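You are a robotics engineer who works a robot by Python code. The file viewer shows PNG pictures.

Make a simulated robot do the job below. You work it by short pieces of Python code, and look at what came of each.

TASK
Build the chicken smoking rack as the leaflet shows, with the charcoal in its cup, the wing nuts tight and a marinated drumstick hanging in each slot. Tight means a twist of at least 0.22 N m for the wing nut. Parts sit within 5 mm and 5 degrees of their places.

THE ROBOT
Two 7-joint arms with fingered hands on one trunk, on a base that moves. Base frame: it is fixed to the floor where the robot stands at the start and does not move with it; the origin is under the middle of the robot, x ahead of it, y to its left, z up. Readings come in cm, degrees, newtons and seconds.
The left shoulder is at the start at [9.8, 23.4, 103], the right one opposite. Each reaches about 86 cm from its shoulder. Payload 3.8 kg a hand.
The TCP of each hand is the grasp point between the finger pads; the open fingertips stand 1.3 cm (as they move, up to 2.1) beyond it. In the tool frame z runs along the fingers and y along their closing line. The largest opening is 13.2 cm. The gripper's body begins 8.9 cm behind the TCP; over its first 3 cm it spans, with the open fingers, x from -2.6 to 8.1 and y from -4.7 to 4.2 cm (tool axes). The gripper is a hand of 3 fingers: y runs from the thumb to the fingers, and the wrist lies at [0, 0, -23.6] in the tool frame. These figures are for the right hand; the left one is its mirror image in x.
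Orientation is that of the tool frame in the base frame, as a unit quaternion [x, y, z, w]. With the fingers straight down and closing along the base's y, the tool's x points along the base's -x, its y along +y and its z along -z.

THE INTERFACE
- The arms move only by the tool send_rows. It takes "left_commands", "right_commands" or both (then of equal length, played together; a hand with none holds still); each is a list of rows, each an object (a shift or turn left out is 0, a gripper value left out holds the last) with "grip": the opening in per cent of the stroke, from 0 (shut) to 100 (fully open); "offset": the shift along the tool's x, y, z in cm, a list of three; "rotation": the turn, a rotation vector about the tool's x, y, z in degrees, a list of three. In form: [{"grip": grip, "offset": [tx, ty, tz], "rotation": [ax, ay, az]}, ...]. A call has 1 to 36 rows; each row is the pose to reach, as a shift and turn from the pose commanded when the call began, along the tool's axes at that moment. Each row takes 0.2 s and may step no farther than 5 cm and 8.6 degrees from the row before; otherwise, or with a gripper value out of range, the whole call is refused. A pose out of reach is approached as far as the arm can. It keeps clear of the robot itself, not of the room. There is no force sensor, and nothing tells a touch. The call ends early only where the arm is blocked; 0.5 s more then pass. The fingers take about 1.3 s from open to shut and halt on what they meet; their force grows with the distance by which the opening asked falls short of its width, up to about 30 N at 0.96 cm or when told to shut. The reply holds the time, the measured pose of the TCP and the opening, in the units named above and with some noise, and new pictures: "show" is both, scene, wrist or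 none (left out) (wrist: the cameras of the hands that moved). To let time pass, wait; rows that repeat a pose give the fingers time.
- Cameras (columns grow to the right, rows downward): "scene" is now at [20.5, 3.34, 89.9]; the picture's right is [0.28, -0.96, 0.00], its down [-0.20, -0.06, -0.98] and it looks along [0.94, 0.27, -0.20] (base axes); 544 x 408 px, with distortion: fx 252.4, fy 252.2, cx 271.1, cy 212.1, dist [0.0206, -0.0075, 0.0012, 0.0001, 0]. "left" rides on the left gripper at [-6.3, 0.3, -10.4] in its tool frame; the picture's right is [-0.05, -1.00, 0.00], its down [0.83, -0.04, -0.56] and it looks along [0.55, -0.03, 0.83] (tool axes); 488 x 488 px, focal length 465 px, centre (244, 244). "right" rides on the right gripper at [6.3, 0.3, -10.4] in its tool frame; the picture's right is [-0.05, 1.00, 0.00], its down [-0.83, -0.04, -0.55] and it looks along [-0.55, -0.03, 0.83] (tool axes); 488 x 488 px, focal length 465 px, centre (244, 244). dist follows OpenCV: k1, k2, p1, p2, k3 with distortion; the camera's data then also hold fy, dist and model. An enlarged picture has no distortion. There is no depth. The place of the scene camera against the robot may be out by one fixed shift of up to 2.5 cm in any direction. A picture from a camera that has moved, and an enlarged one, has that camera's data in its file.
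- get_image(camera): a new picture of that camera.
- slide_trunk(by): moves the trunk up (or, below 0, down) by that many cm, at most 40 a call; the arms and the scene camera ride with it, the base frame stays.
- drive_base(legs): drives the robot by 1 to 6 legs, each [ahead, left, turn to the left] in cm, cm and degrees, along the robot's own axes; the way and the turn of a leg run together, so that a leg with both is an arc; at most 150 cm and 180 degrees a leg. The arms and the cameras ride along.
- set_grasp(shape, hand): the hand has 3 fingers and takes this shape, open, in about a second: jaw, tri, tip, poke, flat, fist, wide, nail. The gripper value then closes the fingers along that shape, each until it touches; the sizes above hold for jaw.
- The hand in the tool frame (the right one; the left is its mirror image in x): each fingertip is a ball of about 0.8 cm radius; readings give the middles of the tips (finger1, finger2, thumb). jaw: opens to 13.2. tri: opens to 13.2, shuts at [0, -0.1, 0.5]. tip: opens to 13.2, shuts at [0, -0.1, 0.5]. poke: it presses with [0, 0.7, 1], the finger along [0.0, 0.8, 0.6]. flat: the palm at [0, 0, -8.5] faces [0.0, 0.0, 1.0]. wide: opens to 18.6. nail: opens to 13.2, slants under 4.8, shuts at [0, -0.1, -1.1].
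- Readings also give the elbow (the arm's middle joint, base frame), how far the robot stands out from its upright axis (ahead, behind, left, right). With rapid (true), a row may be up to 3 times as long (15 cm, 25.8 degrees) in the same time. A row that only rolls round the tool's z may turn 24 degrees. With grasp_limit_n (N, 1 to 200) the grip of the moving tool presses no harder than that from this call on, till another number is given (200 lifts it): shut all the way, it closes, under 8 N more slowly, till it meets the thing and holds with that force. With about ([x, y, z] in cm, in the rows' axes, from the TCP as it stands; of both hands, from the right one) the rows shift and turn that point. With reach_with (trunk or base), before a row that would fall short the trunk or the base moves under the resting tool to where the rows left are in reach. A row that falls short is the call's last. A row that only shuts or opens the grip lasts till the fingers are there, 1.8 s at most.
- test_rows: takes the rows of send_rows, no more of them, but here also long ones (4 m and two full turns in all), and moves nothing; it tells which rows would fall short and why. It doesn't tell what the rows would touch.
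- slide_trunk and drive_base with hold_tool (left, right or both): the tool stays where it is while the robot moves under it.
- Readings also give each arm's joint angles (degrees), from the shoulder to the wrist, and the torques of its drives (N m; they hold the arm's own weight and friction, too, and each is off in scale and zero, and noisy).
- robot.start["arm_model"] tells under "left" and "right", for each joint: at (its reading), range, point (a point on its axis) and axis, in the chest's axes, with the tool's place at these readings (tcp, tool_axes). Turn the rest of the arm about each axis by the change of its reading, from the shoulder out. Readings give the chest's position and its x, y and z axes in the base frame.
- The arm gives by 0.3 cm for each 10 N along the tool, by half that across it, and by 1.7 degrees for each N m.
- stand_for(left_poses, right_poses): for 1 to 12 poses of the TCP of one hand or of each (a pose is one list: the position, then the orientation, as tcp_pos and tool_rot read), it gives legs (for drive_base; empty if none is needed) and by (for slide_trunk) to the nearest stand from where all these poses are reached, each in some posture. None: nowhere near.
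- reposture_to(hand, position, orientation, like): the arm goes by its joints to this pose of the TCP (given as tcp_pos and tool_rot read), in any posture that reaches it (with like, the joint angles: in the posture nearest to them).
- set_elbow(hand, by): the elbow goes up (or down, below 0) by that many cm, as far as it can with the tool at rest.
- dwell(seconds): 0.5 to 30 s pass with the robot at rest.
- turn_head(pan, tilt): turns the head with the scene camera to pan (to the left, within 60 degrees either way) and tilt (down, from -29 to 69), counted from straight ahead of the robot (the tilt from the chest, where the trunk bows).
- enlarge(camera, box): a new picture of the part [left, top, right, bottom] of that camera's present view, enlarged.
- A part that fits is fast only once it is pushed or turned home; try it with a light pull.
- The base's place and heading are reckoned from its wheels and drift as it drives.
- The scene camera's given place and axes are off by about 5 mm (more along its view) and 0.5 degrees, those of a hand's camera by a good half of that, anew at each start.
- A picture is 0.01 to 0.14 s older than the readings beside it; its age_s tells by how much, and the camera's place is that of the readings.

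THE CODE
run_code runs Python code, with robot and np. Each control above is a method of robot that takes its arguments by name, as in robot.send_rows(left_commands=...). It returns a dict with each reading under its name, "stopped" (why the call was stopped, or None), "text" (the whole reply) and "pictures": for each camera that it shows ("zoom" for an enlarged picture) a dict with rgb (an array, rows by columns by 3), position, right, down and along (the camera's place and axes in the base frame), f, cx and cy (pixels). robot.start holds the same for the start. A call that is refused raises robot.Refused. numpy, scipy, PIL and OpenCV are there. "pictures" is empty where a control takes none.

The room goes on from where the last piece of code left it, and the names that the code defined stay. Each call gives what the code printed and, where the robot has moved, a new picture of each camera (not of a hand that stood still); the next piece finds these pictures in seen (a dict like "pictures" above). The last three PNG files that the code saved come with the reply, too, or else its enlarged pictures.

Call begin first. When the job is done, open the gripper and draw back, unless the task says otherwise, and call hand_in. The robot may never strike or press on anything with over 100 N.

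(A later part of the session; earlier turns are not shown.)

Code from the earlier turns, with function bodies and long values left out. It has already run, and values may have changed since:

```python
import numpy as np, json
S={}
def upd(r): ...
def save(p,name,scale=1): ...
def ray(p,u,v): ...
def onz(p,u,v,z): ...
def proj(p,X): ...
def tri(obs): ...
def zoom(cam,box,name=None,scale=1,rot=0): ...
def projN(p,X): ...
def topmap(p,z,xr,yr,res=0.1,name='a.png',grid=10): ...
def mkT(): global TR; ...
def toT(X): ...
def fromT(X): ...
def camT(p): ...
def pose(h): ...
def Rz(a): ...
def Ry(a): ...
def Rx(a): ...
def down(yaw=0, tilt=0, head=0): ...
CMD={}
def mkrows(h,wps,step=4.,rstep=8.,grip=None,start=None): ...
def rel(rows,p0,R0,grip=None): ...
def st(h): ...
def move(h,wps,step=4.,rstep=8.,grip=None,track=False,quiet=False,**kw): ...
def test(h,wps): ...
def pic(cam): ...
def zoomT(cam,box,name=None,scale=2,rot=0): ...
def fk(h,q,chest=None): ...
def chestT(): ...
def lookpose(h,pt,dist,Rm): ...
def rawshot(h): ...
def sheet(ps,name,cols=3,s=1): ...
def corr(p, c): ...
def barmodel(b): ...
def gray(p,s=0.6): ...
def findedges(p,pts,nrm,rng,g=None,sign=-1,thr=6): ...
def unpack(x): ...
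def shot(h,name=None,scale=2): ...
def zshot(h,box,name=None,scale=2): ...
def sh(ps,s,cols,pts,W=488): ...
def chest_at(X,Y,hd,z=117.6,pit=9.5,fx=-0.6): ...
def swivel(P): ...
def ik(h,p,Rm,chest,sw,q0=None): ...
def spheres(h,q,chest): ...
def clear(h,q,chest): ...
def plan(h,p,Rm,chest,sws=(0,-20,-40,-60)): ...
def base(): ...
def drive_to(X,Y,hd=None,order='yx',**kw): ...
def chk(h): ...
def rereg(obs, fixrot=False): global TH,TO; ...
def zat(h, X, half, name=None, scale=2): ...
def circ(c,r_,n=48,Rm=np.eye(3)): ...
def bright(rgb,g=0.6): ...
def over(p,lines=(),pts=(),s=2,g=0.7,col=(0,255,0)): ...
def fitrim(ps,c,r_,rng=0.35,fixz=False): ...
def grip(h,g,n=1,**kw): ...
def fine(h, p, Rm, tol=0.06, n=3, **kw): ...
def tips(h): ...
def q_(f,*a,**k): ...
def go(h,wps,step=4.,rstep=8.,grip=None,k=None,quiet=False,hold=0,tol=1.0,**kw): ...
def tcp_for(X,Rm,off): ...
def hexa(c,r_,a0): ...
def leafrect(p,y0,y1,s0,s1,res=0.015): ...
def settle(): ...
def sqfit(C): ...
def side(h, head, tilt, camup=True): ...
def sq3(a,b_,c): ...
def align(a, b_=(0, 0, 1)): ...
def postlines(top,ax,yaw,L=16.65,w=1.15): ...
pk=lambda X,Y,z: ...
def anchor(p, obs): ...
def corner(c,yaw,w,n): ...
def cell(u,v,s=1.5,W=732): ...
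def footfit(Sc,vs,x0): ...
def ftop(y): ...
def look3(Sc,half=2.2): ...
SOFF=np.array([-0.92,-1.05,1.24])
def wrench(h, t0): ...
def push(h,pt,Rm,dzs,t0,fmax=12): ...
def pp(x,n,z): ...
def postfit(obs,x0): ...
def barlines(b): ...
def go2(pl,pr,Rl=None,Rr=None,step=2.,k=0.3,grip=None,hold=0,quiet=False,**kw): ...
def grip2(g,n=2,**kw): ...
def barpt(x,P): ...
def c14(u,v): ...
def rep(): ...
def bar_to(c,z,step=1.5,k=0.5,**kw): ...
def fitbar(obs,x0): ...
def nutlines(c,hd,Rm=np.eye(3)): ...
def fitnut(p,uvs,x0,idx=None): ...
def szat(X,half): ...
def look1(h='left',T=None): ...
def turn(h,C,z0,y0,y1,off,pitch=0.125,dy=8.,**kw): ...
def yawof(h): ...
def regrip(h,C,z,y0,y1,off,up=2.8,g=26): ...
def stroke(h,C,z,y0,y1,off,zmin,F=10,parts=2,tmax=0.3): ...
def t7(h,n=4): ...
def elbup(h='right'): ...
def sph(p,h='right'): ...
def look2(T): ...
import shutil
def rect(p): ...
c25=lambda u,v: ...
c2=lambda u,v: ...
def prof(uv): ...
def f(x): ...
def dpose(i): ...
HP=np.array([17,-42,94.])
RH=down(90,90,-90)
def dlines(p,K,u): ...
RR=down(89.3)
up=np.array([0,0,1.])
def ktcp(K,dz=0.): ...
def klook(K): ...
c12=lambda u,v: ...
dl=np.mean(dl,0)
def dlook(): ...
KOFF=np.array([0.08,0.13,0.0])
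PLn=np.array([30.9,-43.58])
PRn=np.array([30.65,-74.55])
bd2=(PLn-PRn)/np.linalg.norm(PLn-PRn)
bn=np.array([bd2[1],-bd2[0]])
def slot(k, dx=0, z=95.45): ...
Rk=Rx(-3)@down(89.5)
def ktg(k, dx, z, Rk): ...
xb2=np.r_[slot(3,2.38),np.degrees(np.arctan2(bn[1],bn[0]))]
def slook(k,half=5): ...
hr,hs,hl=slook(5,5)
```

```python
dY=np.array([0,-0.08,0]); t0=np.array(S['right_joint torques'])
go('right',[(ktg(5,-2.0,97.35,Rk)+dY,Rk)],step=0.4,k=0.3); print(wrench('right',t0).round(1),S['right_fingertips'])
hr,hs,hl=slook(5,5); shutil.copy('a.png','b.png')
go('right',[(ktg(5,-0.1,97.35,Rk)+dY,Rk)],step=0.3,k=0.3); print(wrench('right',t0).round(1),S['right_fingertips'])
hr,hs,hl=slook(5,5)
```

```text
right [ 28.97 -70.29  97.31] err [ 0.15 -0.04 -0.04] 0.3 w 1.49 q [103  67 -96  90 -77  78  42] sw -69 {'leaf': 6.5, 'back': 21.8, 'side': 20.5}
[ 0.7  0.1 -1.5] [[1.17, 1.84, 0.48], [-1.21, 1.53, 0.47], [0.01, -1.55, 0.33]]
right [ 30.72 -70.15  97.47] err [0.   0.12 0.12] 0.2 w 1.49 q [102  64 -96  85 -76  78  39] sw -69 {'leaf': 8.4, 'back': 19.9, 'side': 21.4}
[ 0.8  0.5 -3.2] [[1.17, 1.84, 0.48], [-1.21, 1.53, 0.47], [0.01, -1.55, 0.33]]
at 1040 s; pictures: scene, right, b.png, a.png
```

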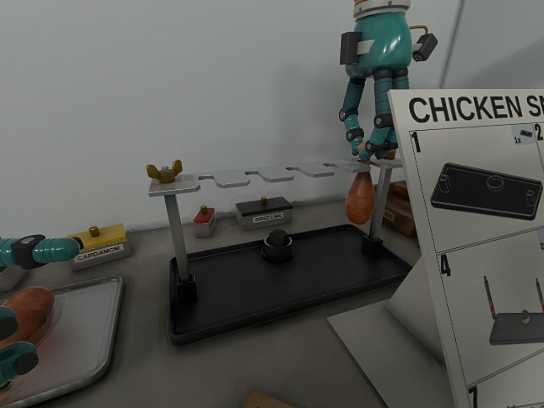

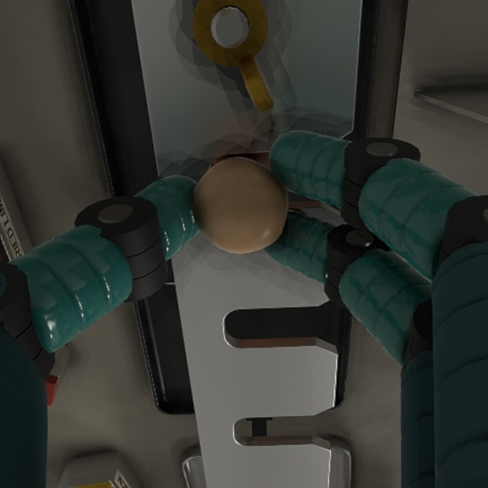

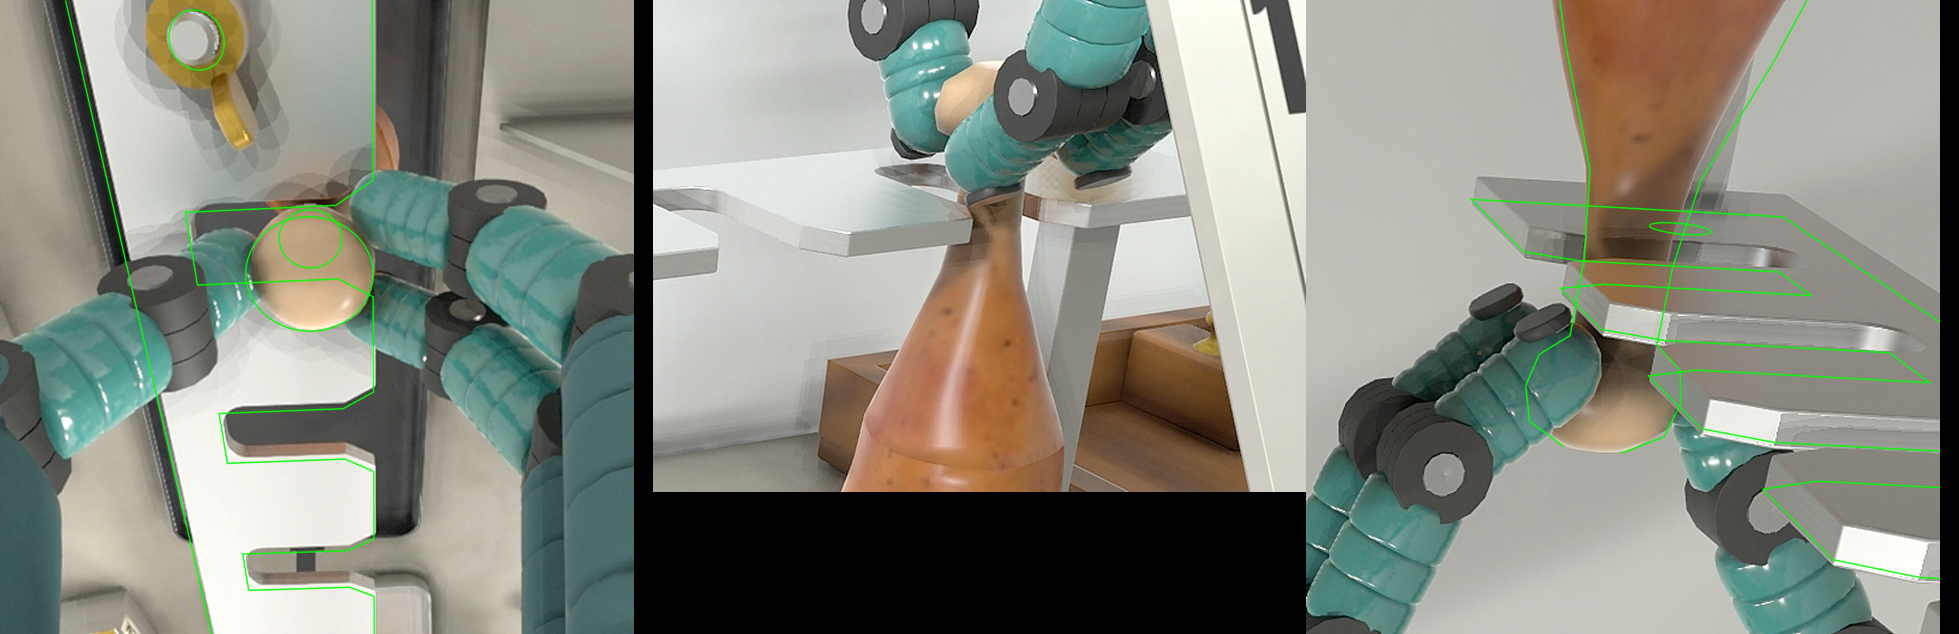

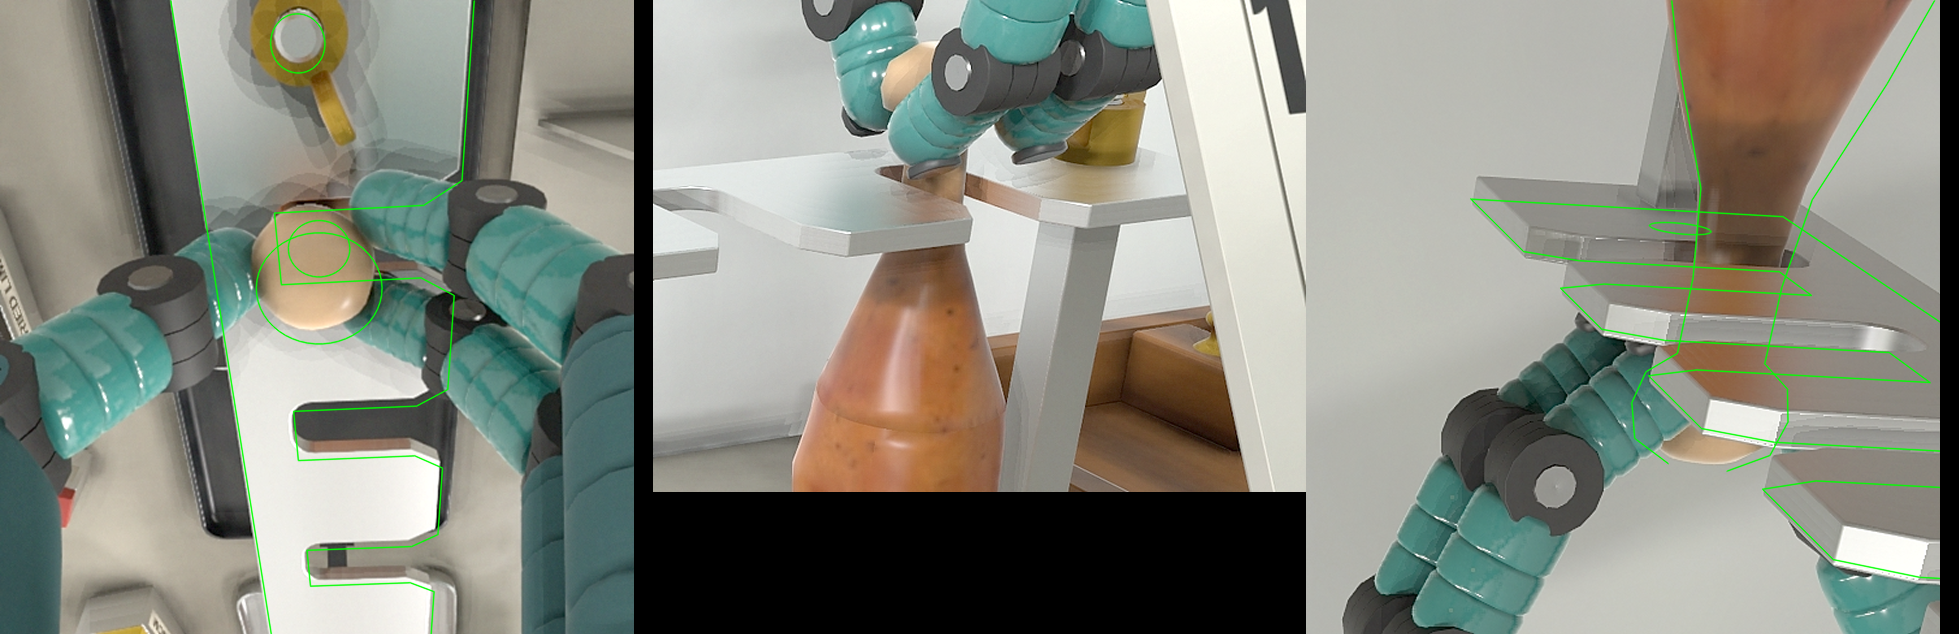

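```python
t0=np.array(S['right_joint torques']); pt=CMD['right'][0]+[0.17,0,0]; Rn=CMD['right'][1]
dz=push('right',pt,Rn,[0.15,0.3,0.42],t0,fmax=2)
grip('right',0,1,grasp_limit_n=4)
for g_ in (14,18,24,30):
    grip('right',g_,2); print(g_,S['right_grip_width'],S['right_fingertips'])
hr,hs,hl=slook(5,5); shutil.copy('a.png','b.png')
c0,Q0=CMD['right']; go('right',[(c0+[0,0,3],Q0)],step=0.7); go('right',[(slot(5,0,104)+[0,2,0],RR)])
hr,hs,hl=slook(5,7)
```

```text
0.15 [ 30.92 -70.22  97.23] [ 0.03  0.01 -0.  ] [ 0.  1. -0.] 1.49
0.3 [ 30.94 -70.3   97.11] [ 0.05 -0.07  0.03] [0. 0. 0.] 1.49
0.42 [ 30.9  -70.19  97.  ] [0.02 0.04 0.04] [-0.  1.  2.] 1.49
14 1.79 [[1.17, 1.82, 0.5], [-1.21, 1.53, 0.47], [0.03, -1.88, 0.45]]
18 2.22 [[1.17, 1.82, 0.5], [-1.15, 1.86, 0.46], [-0.03, -2.12, 0.55]]
24 3.05 [[1.21, 2.33, 0.47], [-1.19, 2.41, 0.46], [-0.02, -2.49, 0.44]]
30 3.86 [[1.21, 2.76, 0.54], [-1.18, 2.67, 0.53], [0.05, -2.89, 0.39]]
right [ 30.83 -70.12  99.83] err [-0.05  0.11 -0.13] 0.1 w 3.87 q [104  65 -95  84 -75  81  38] sw -70 {'leaf': 8.6, 'back': 19.9, 'side': 21.5}
right [ 30.54 -68.52 103.99] err [-0.14 -0.25 -0.01] 0.4 w 3.87 q [107  66 -92  84 -71  84  39] sw -73 {'leaf': 9.8, 'back': 20.2, 'side': 21.6}
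at 1048 s; pictures: scene, right, b.png, a.png
```

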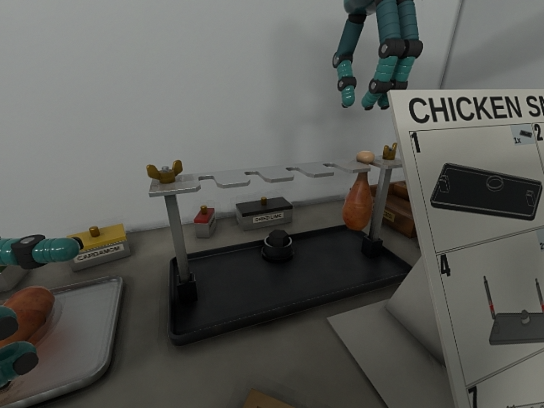

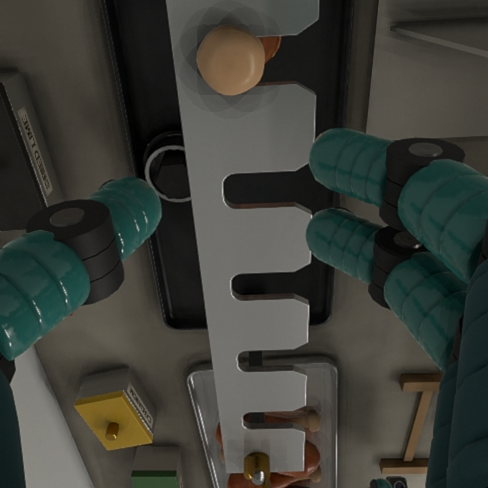

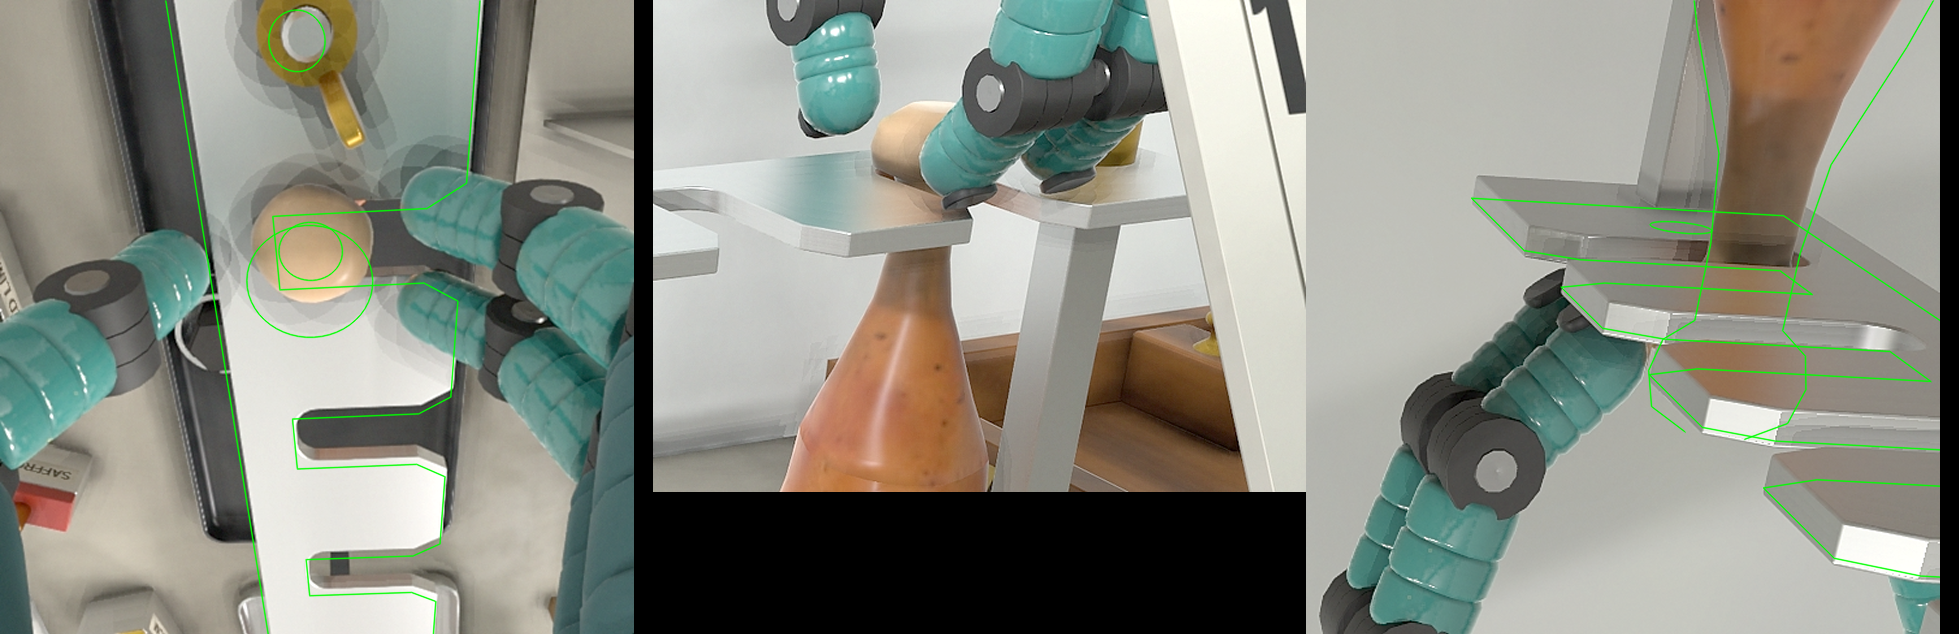

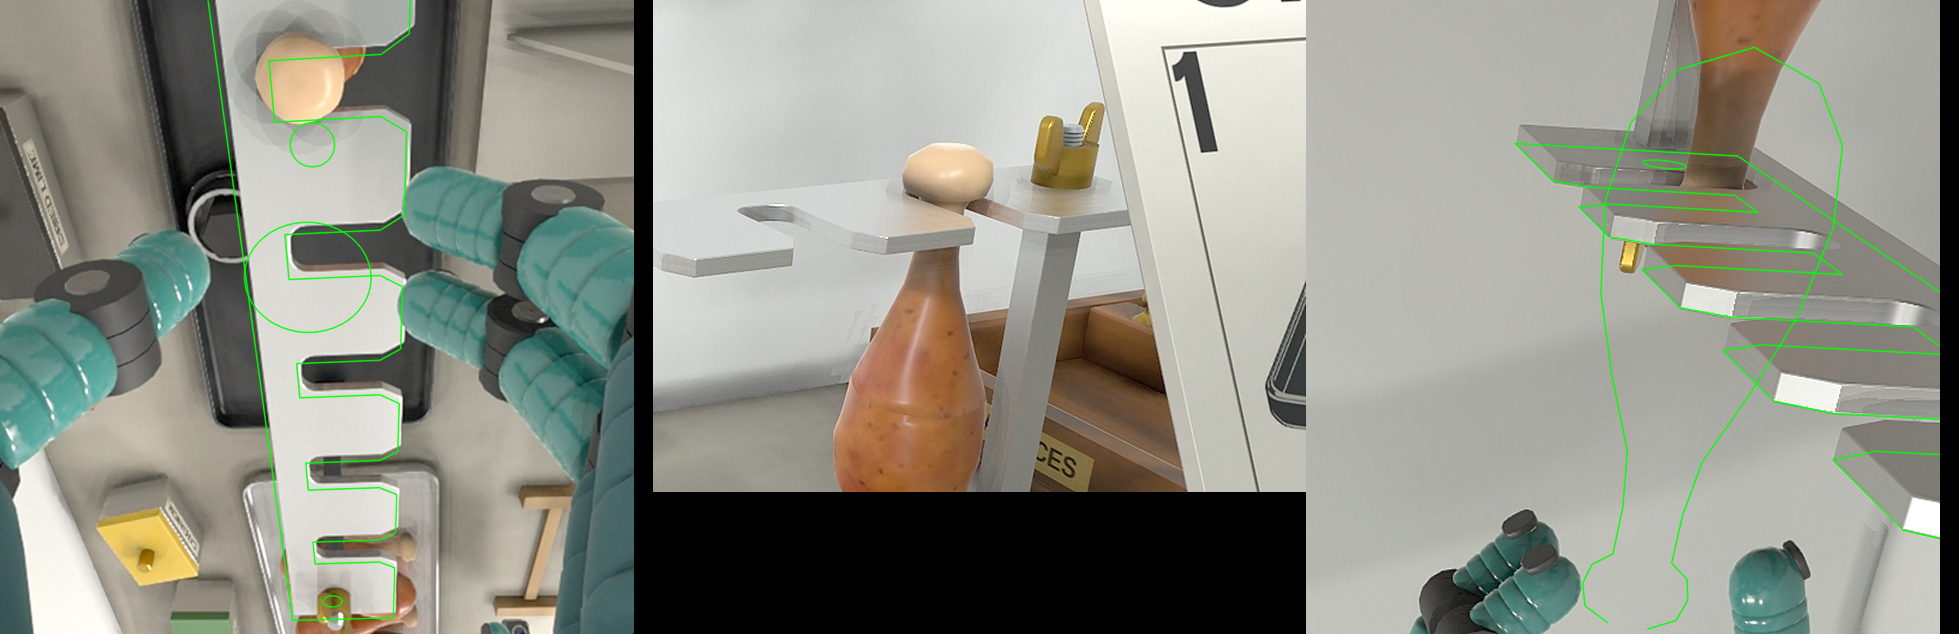

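```python
go('right',[([28,-54,108],RR)],grip=28)
upd(robot.turn_head(pan=0,tilt=30))
g,Q,K,u,yaw=dpose(4);print(g,yaw)
go('left',[([19,-32,96],down(90)),(g+[-2,0,15],down(30)),(g+[0,0,12],Q)],grip=42); go('left',[(g+[0,0,4.5],Q)],step=2)
p=shot('left'); sheet([over(p,dlines(p,K,u),s=2)],'a.png',1); print(tips('left'))
```

```text
right [ 28.06 -53.94 108.17] err [0.06 0.06 0.17] 0.5 w 3.7 q [115  51 -89  85 -67  87  56] sw -71 {'leaf': 12.0, 'back': 22.7, 'side': 29.3}
[ 32.96 -25.2   81.04] 2.7161735486733107
left [ 32.95 -25.17  93.08] err [-0.01  0.03  0.04] 0.3 w 5.49 q [ 96  52 -89  86 -88  72 -32] sw 74 {'leaf': 33.2, 'back': 15.6, 'side': 80.6}
left [ 32.87 -25.16  85.5 ] err [-0.1   0.04 -0.04] 0.2 w 5.49 q [ 91  48 -93  84 -93  65 -31] sw 72 {'leaf': 32.9, 'back': 15.7, 'side': 80.8}
[[ 33.95 -21.44  85.14]
 [ 31.62 -21.65  84.86]
 [ 33.11 -28.87  85.13]]
at 1057 s; pictures: scene, right, left, a.png
```

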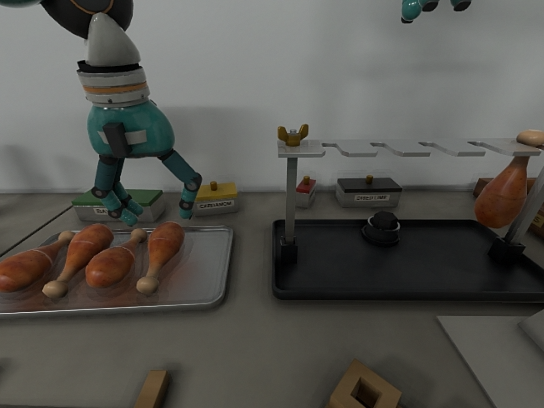

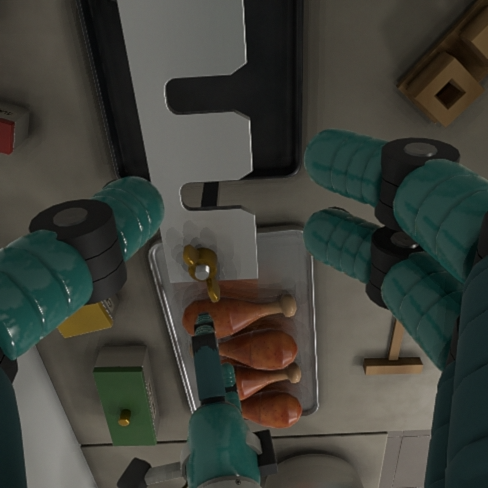

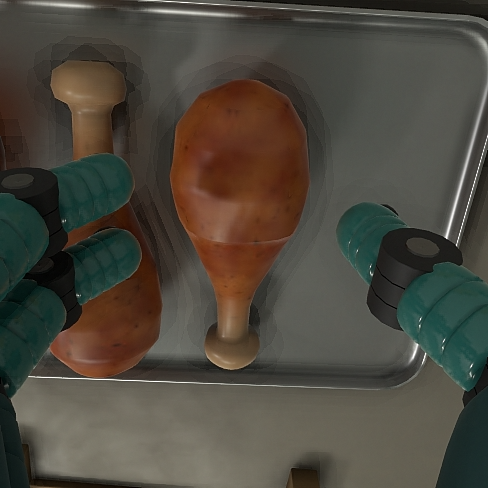

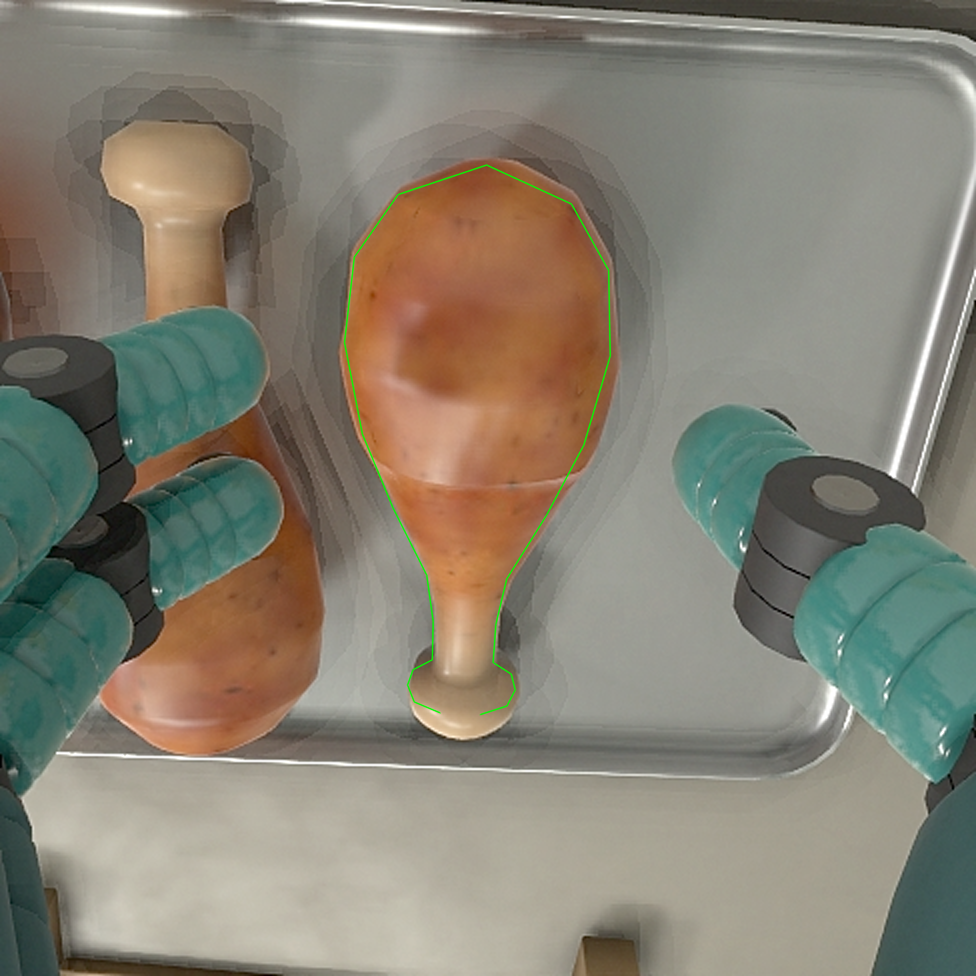

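```python
def pick(g,Q):
    t0=np.array(S['left_joint torques'])
    go('left',[(g+[0,0,1.3],Q)],step=1,k=0.4,quiet=True); print(wrench('left',t0).round(1))
    go('left',[(g,Q)],step=0.4,k=0.3); print(wrench('left',t0).round(1),tips('left').round(1).tolist())
    pa=shot('left')
    grip('left',0,3,grasp_limit_n=6); grip('left',0,2,grasp_limit_n=10); print(S['left_grip_width'],S['left_fingertips'])
    pb=shot('left')
    go('left',[(g+[0,0,3],Q)],step=0.6,quiet=True); print(S['left_grip_width'],S['left_fingertips'])
    return [pa,pb,shot('left')]
g4=g+[0,-0.2,-0.4]
ps=pick(g4,Q)
go('left',[(g4+[-1,0,9],Q)],step=1.5,quiet=True); print(S['left_grip_width']); ps.append(shot('left'))
if S['left_grip_width']>4.1:
    go('left',[([22,-28,93],down(50)),([17,-37,94],down(90))],step=2,rstep=5); ps.append(shot('left'))
    go('left',[(HP,RH)],step=2,rstep=4); print(S['left_grip_width'],S['left_fingertips']); ps.append(shot('left'))
sheet([over(p,s=1.0) for p in ps],'a.png',3)
```

```text
[-1.7  1.2  1.7]
left [ 33.12 -25.56  80.74] err [ 0.15 -0.16  0.1 ] 0.1 w 5.56 q [ 86  45 -94  79 -95  61 -32] sw 72 {'leaf': 32.3, 'back': 15.5, 'side': 80.3}
[ 0.7 -0.1  2.7] [[34.2, -21.8, 80.4], [31.9, -22.1, 80.1], [33.3, -29.3, 80.4]]
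4.18 [[-1.31, 2.91, 0.54], [1.18, 2.9, 0.44], [0.06, -2.85, 0.37]]
4.15 [[-1.31, 2.91, 0.54], [1.18, 2.9, 0.44], [0.06, -2.85, 0.37]]
4.15
left [ 17.   -36.92  94.01] err [-0.    0.08  0.01] 0.2 w 4.13 q [104  45 -90 110 -83  74  85] sw 73 {'leaf': 17.2, 'back': 33.8, 'side': 68.4}
left [ 17.06 -42.03  93.87] err [ 0.06 -0.03 -0.13] 0.2 w 4.1 q [ 34  45 -43 101 -38  43  -3] sw 115 {'leaf': 22.2, 'back': 33.7, 'side': 73.4}
4.1 [[-1.15, 2.85, 0.5], [1.18, 2.78, 0.54], [-0.01, -2.78, 0.36]]
at 1074 s; pictures: scene, left, a.png
```

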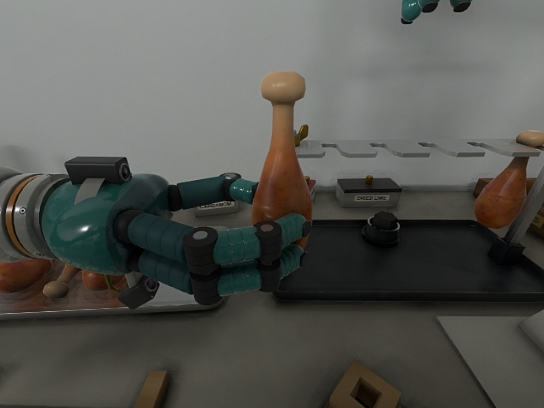

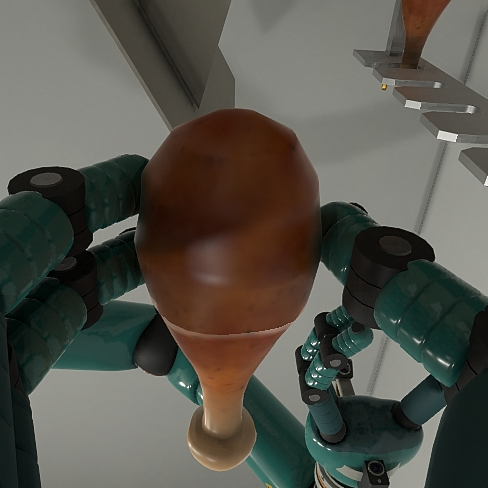

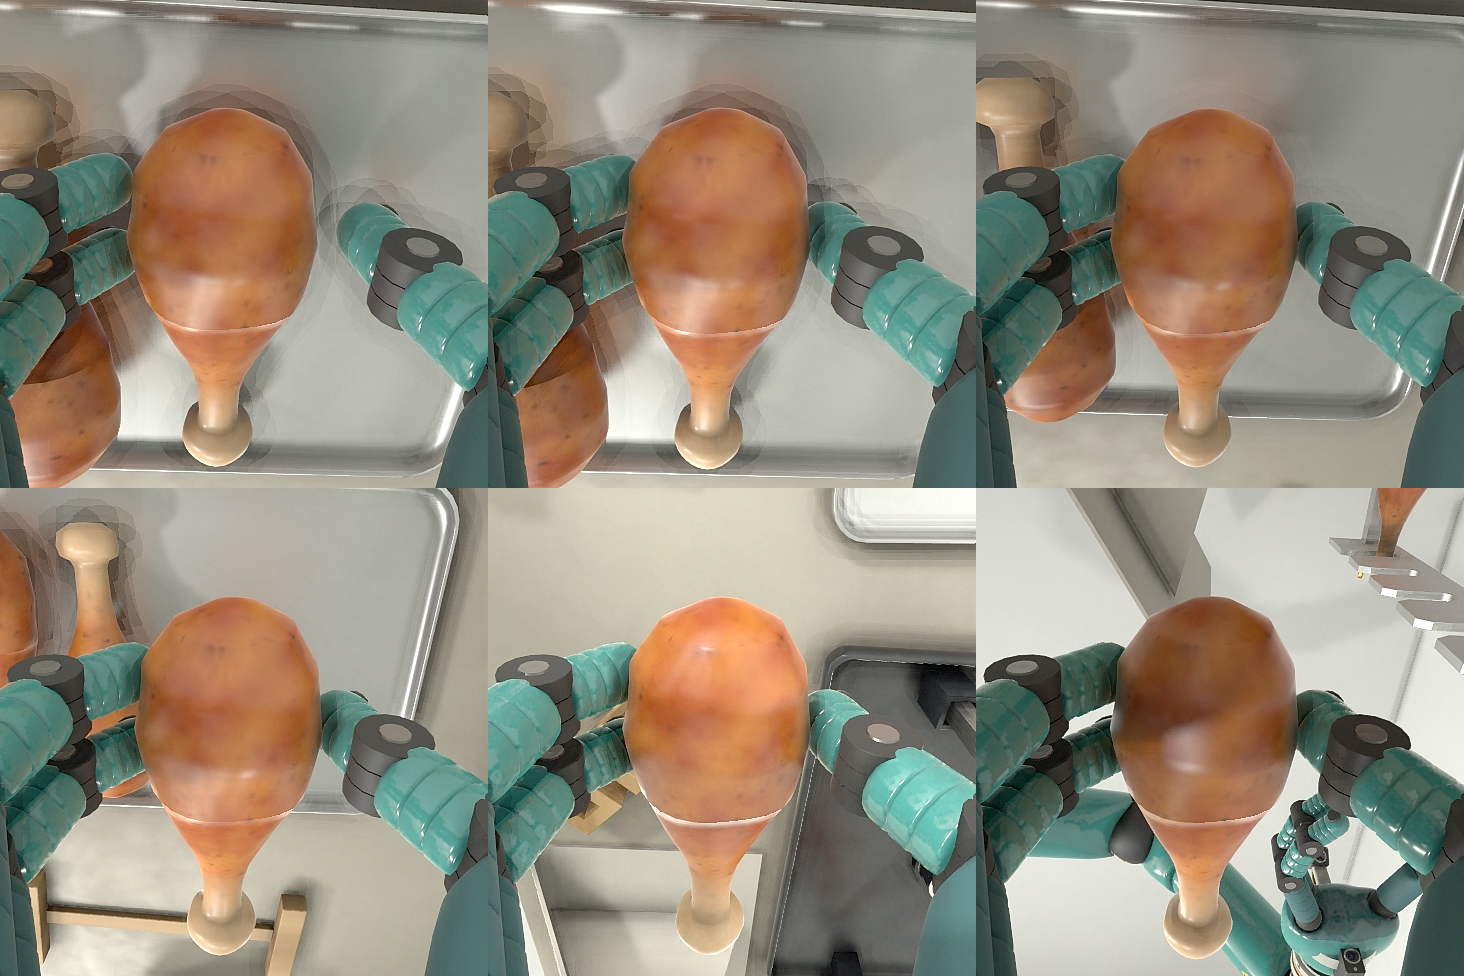

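```python
def hover():
    P,Rm=pose('left'); Kp=P+Rm@[8.5,0.1,-0.3]; print(Kp)
    go('right',[([21,-45,109],RR),(Kp+[0.2,0,4.3],RR)],grip=28)
    hr=zat('right',Kp,3.2); hs=szat(Kp-[0,0,3.5],7.5); hs['position']=hs['position']-SOFF-dl
    sheet([over(hr,[circ(Kp,1.25)],s=1.5),over(hs,dlines(hs,Kp,up),s=1.8)],'a.png',2); return Kp,hr,hs
Kp,hr,hs=hover()
```

```text
[ 16.97 -41.76 102.37]
right [ 17.16 -41.85 106.75] err [-0.01 -0.09  0.08] 0.3 w 3.7 q [121  41 -88 100 -65  80  81] sw -66 {'leaf': 15.1, 'back': 33.6, 'side': 35.6}
at 1075 s; pictures: scene, right, left, a.png
```

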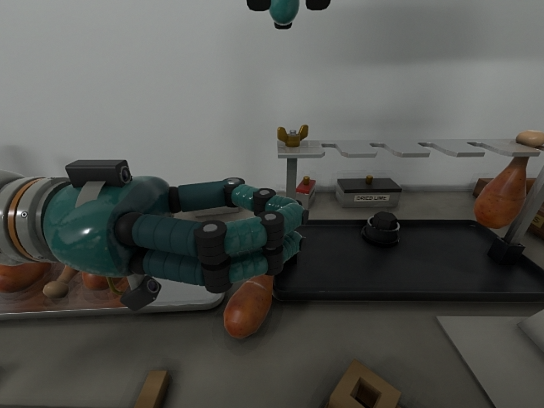

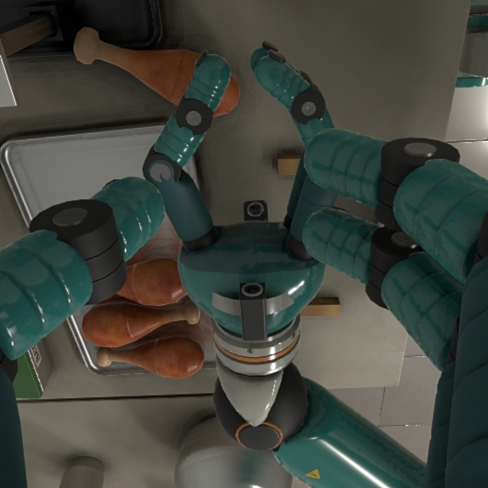

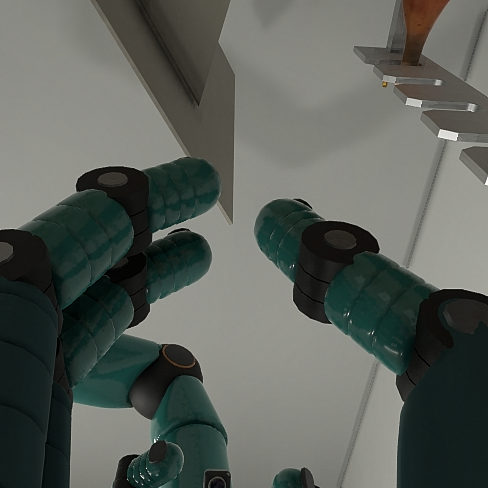

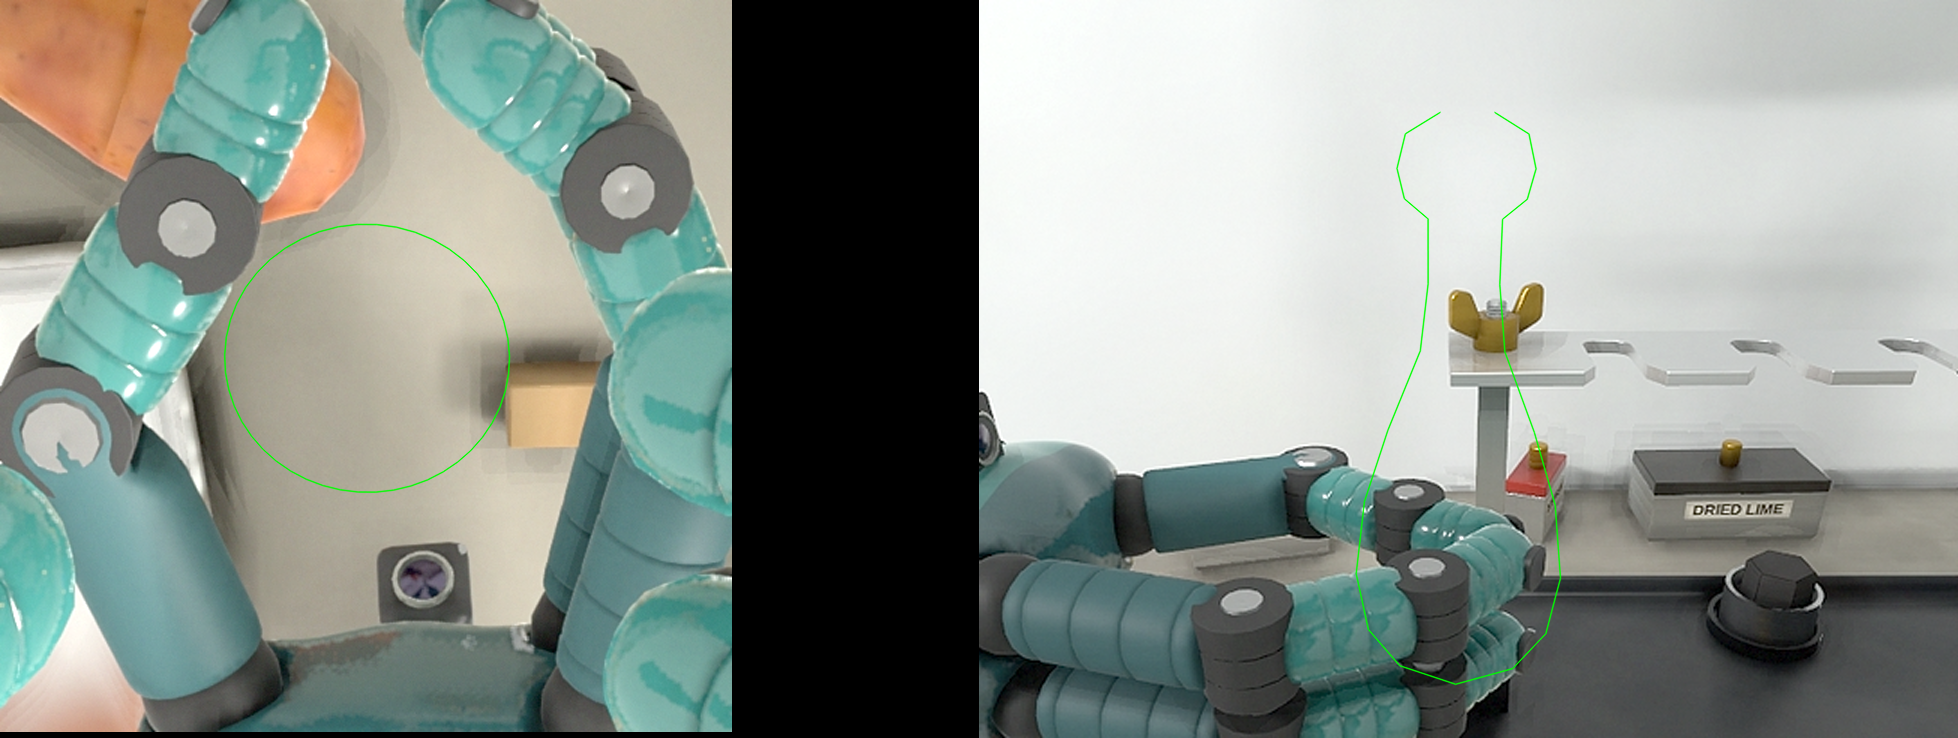

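```python
upd(robot.dwell(seconds=2))
go('right',[([24,-52,110],RR)])
grip('left',45,3)
go('left',[([17,-38,97],RH),([19,-36,97],down(90))])
e1=shot('left')
go('left',[([17,-39,94],down(160))])
e2=shot('left'); e3=shot('right'); e4=szat([23,-41,80],9); e4['position']=e4['position']-SOFF-dl
sheet([over(e1,s=1.5),over(e2,s=1.5),over(e3,barlines(xb2),s=1.5),over(e4,s=1.35)],'a.png',2)
```

```text
right [ 23.9  -52.2  109.89] err [-0.1  -0.2  -0.11] 0.2 w 3.7 q [118  53 -88  94 -65  87  63] sw -71 {'leaf': 12.3, 'back': 26.9, 'side': 28.9}
left [ 18.92 -36.12  97.03] err [-0.08 -0.12  0.03] 0.4 w 5.89 q [104  47 -85 108 -81  79  81] sw 76 {'leaf': 18.7, 'back': 32.0, 'side': 69.4}
left [ 17.02 -39.02  94.1 ] err [ 0.02 -0.02  0.1 ] 0.3 w 5.89 q [105  41 -91 108 -82  74 156] sw 72 {'leaf': 15.4, 'back': 33.3, 'side': 66.7}
at 1086 s; pictures: scene, right, left, a.png
```

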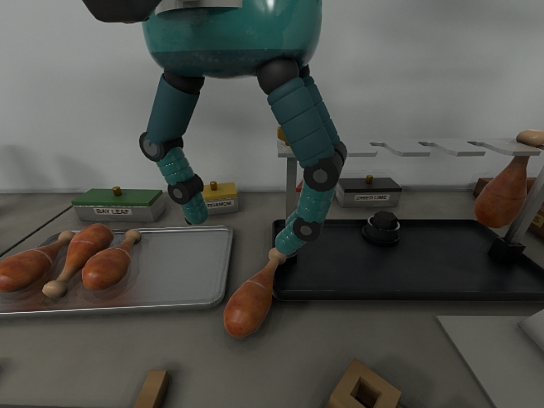

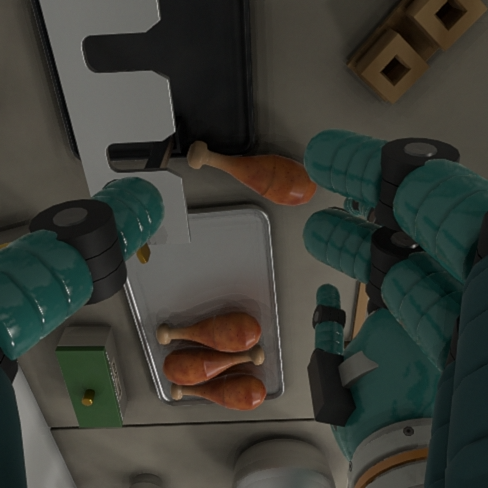

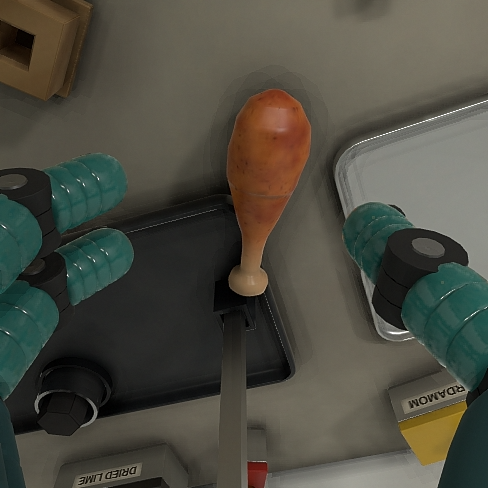

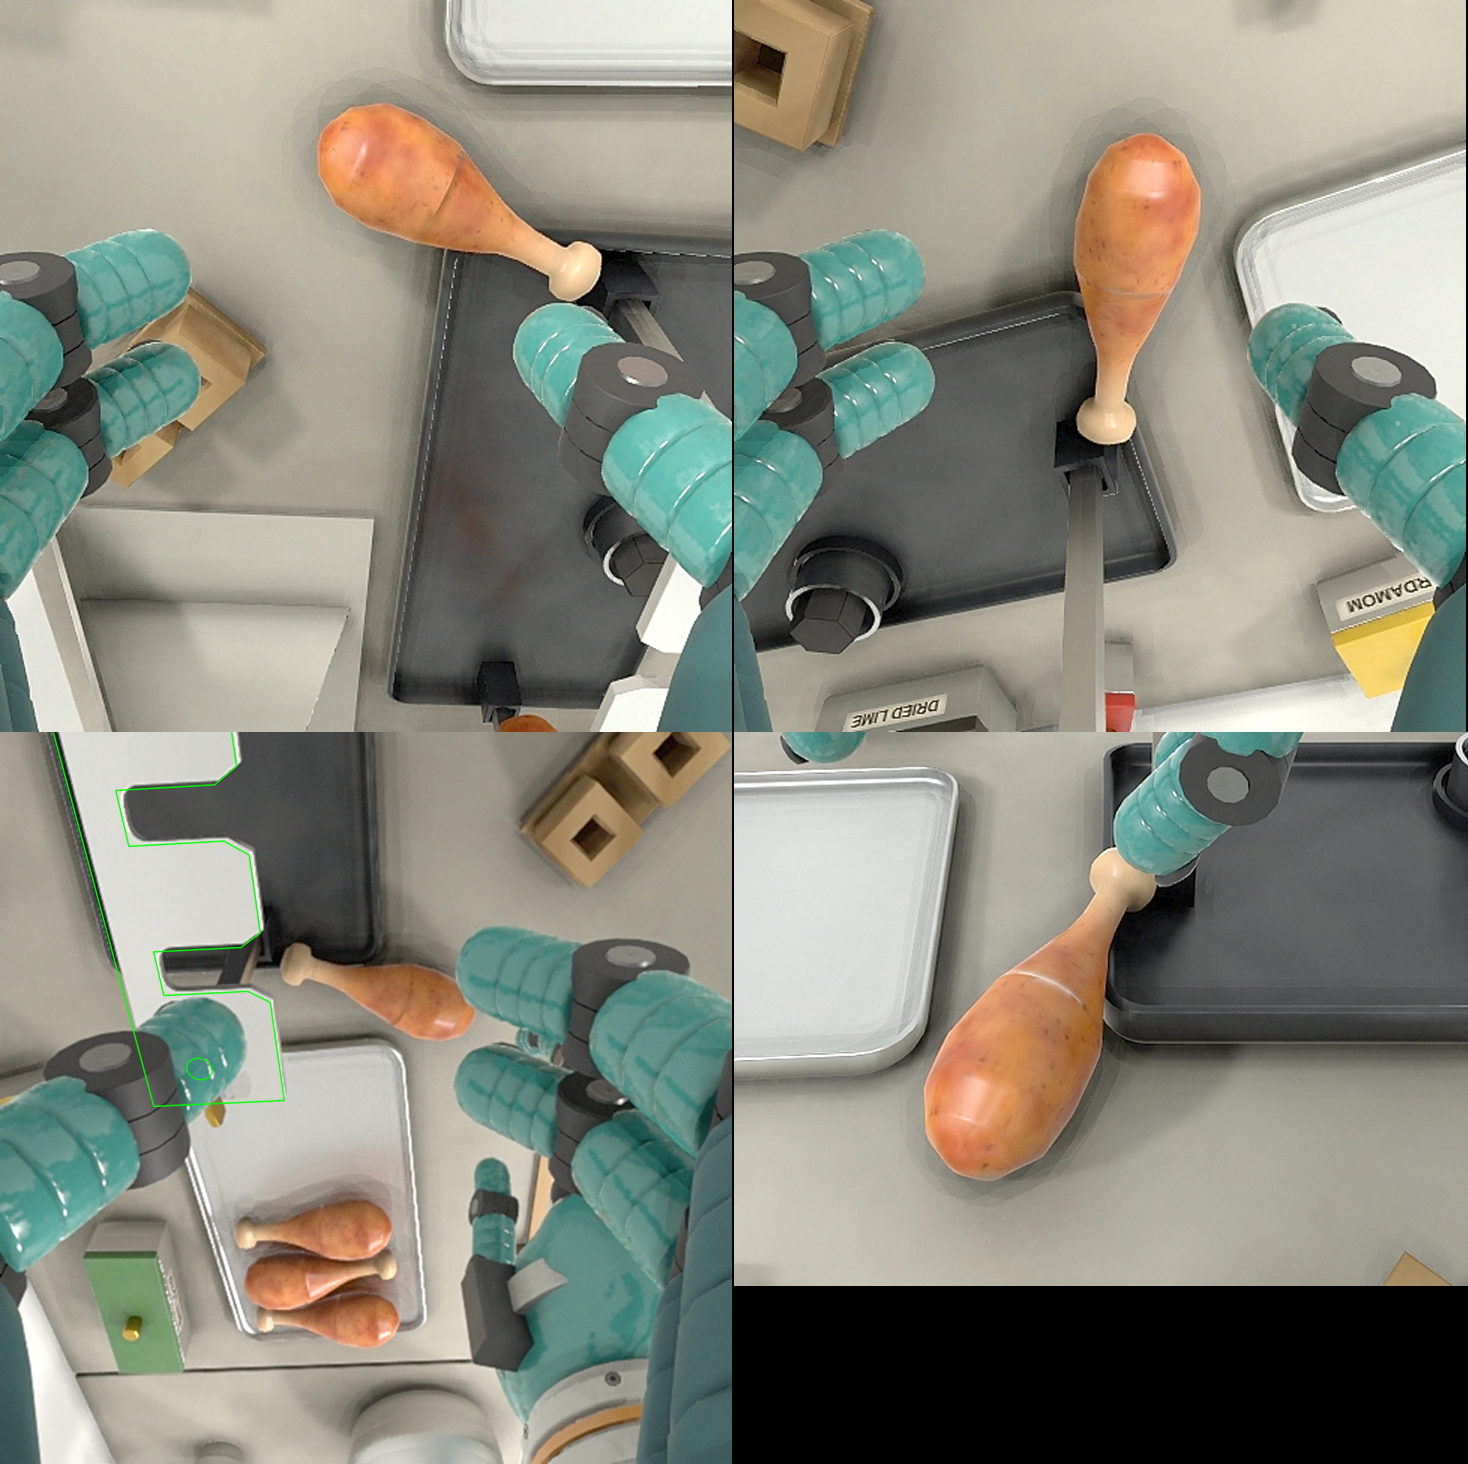

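```python
Kd,e=tri([(e1,*cell(576,271)),(e2,*cell(1106-734,418)),(e3,*cell(297,964))]);print(Kd,e)
Md,e=tri([(e1,*cell(394,176)),(e2,*cell(1137-734,232)),(e3,*cell(425,1000))]);print(Md,e)
u=(Kd-Md)/np.linalg.norm(Kd-Md);print(u,np.linalg.norm(Kd-Md))
sheet([over(p,dlines(p,Kd,u),s=1.3) for p in(e1,e2,e3)],'a.png',3)
R55=down(90,55,-90); LP=np.array([18,-39,83.])
plan('left',LP,R55,chestT(),sws=(60,80)); plan('right',LP+R55@[6.8,0,0]+[0,0,.5],RR,chestT(),sws=(-50,-70))
```

```text
[ 28.4  -41.94  80.84] [0.14, 0.1, 0.09]
[ 20.73 -38.55  80.01] [0.12, 0.2, 0.15]
[ 0.91 -0.4   0.1 ] 8.429492036236635
  sw 60 60 err 0.00 [  83.   56. -109.  104.    0.   16.  -26.] elb [  8.   0. 116.] {'leaf': 24.9, 'back': 32.8, 'side': 75.2}
  sw 80 80 err 0.00 [ 65.  58. -84. 104. -52.  24.  18.] elb [  4.   3. 110.] {'leaf': 24.9, 'back': 32.8, 'side': 75.2}
  sw -50 -50 err 0.00 [ 117.   31. -113.  102.  -72.   52.   83.] elb [ 12. -66. 130.] {'leaf': 8.7, 'back': 32.8, 'side': 39.9}
  sw -70 -70 err 0.00 [103.  35. -95. 102. -85.  69.  87.] elb [ 13. -70. 123.] {'leaf': 8.7, 'back': 32.8, 'side': 35.9}
at 1086 s; pictures: a.png
```

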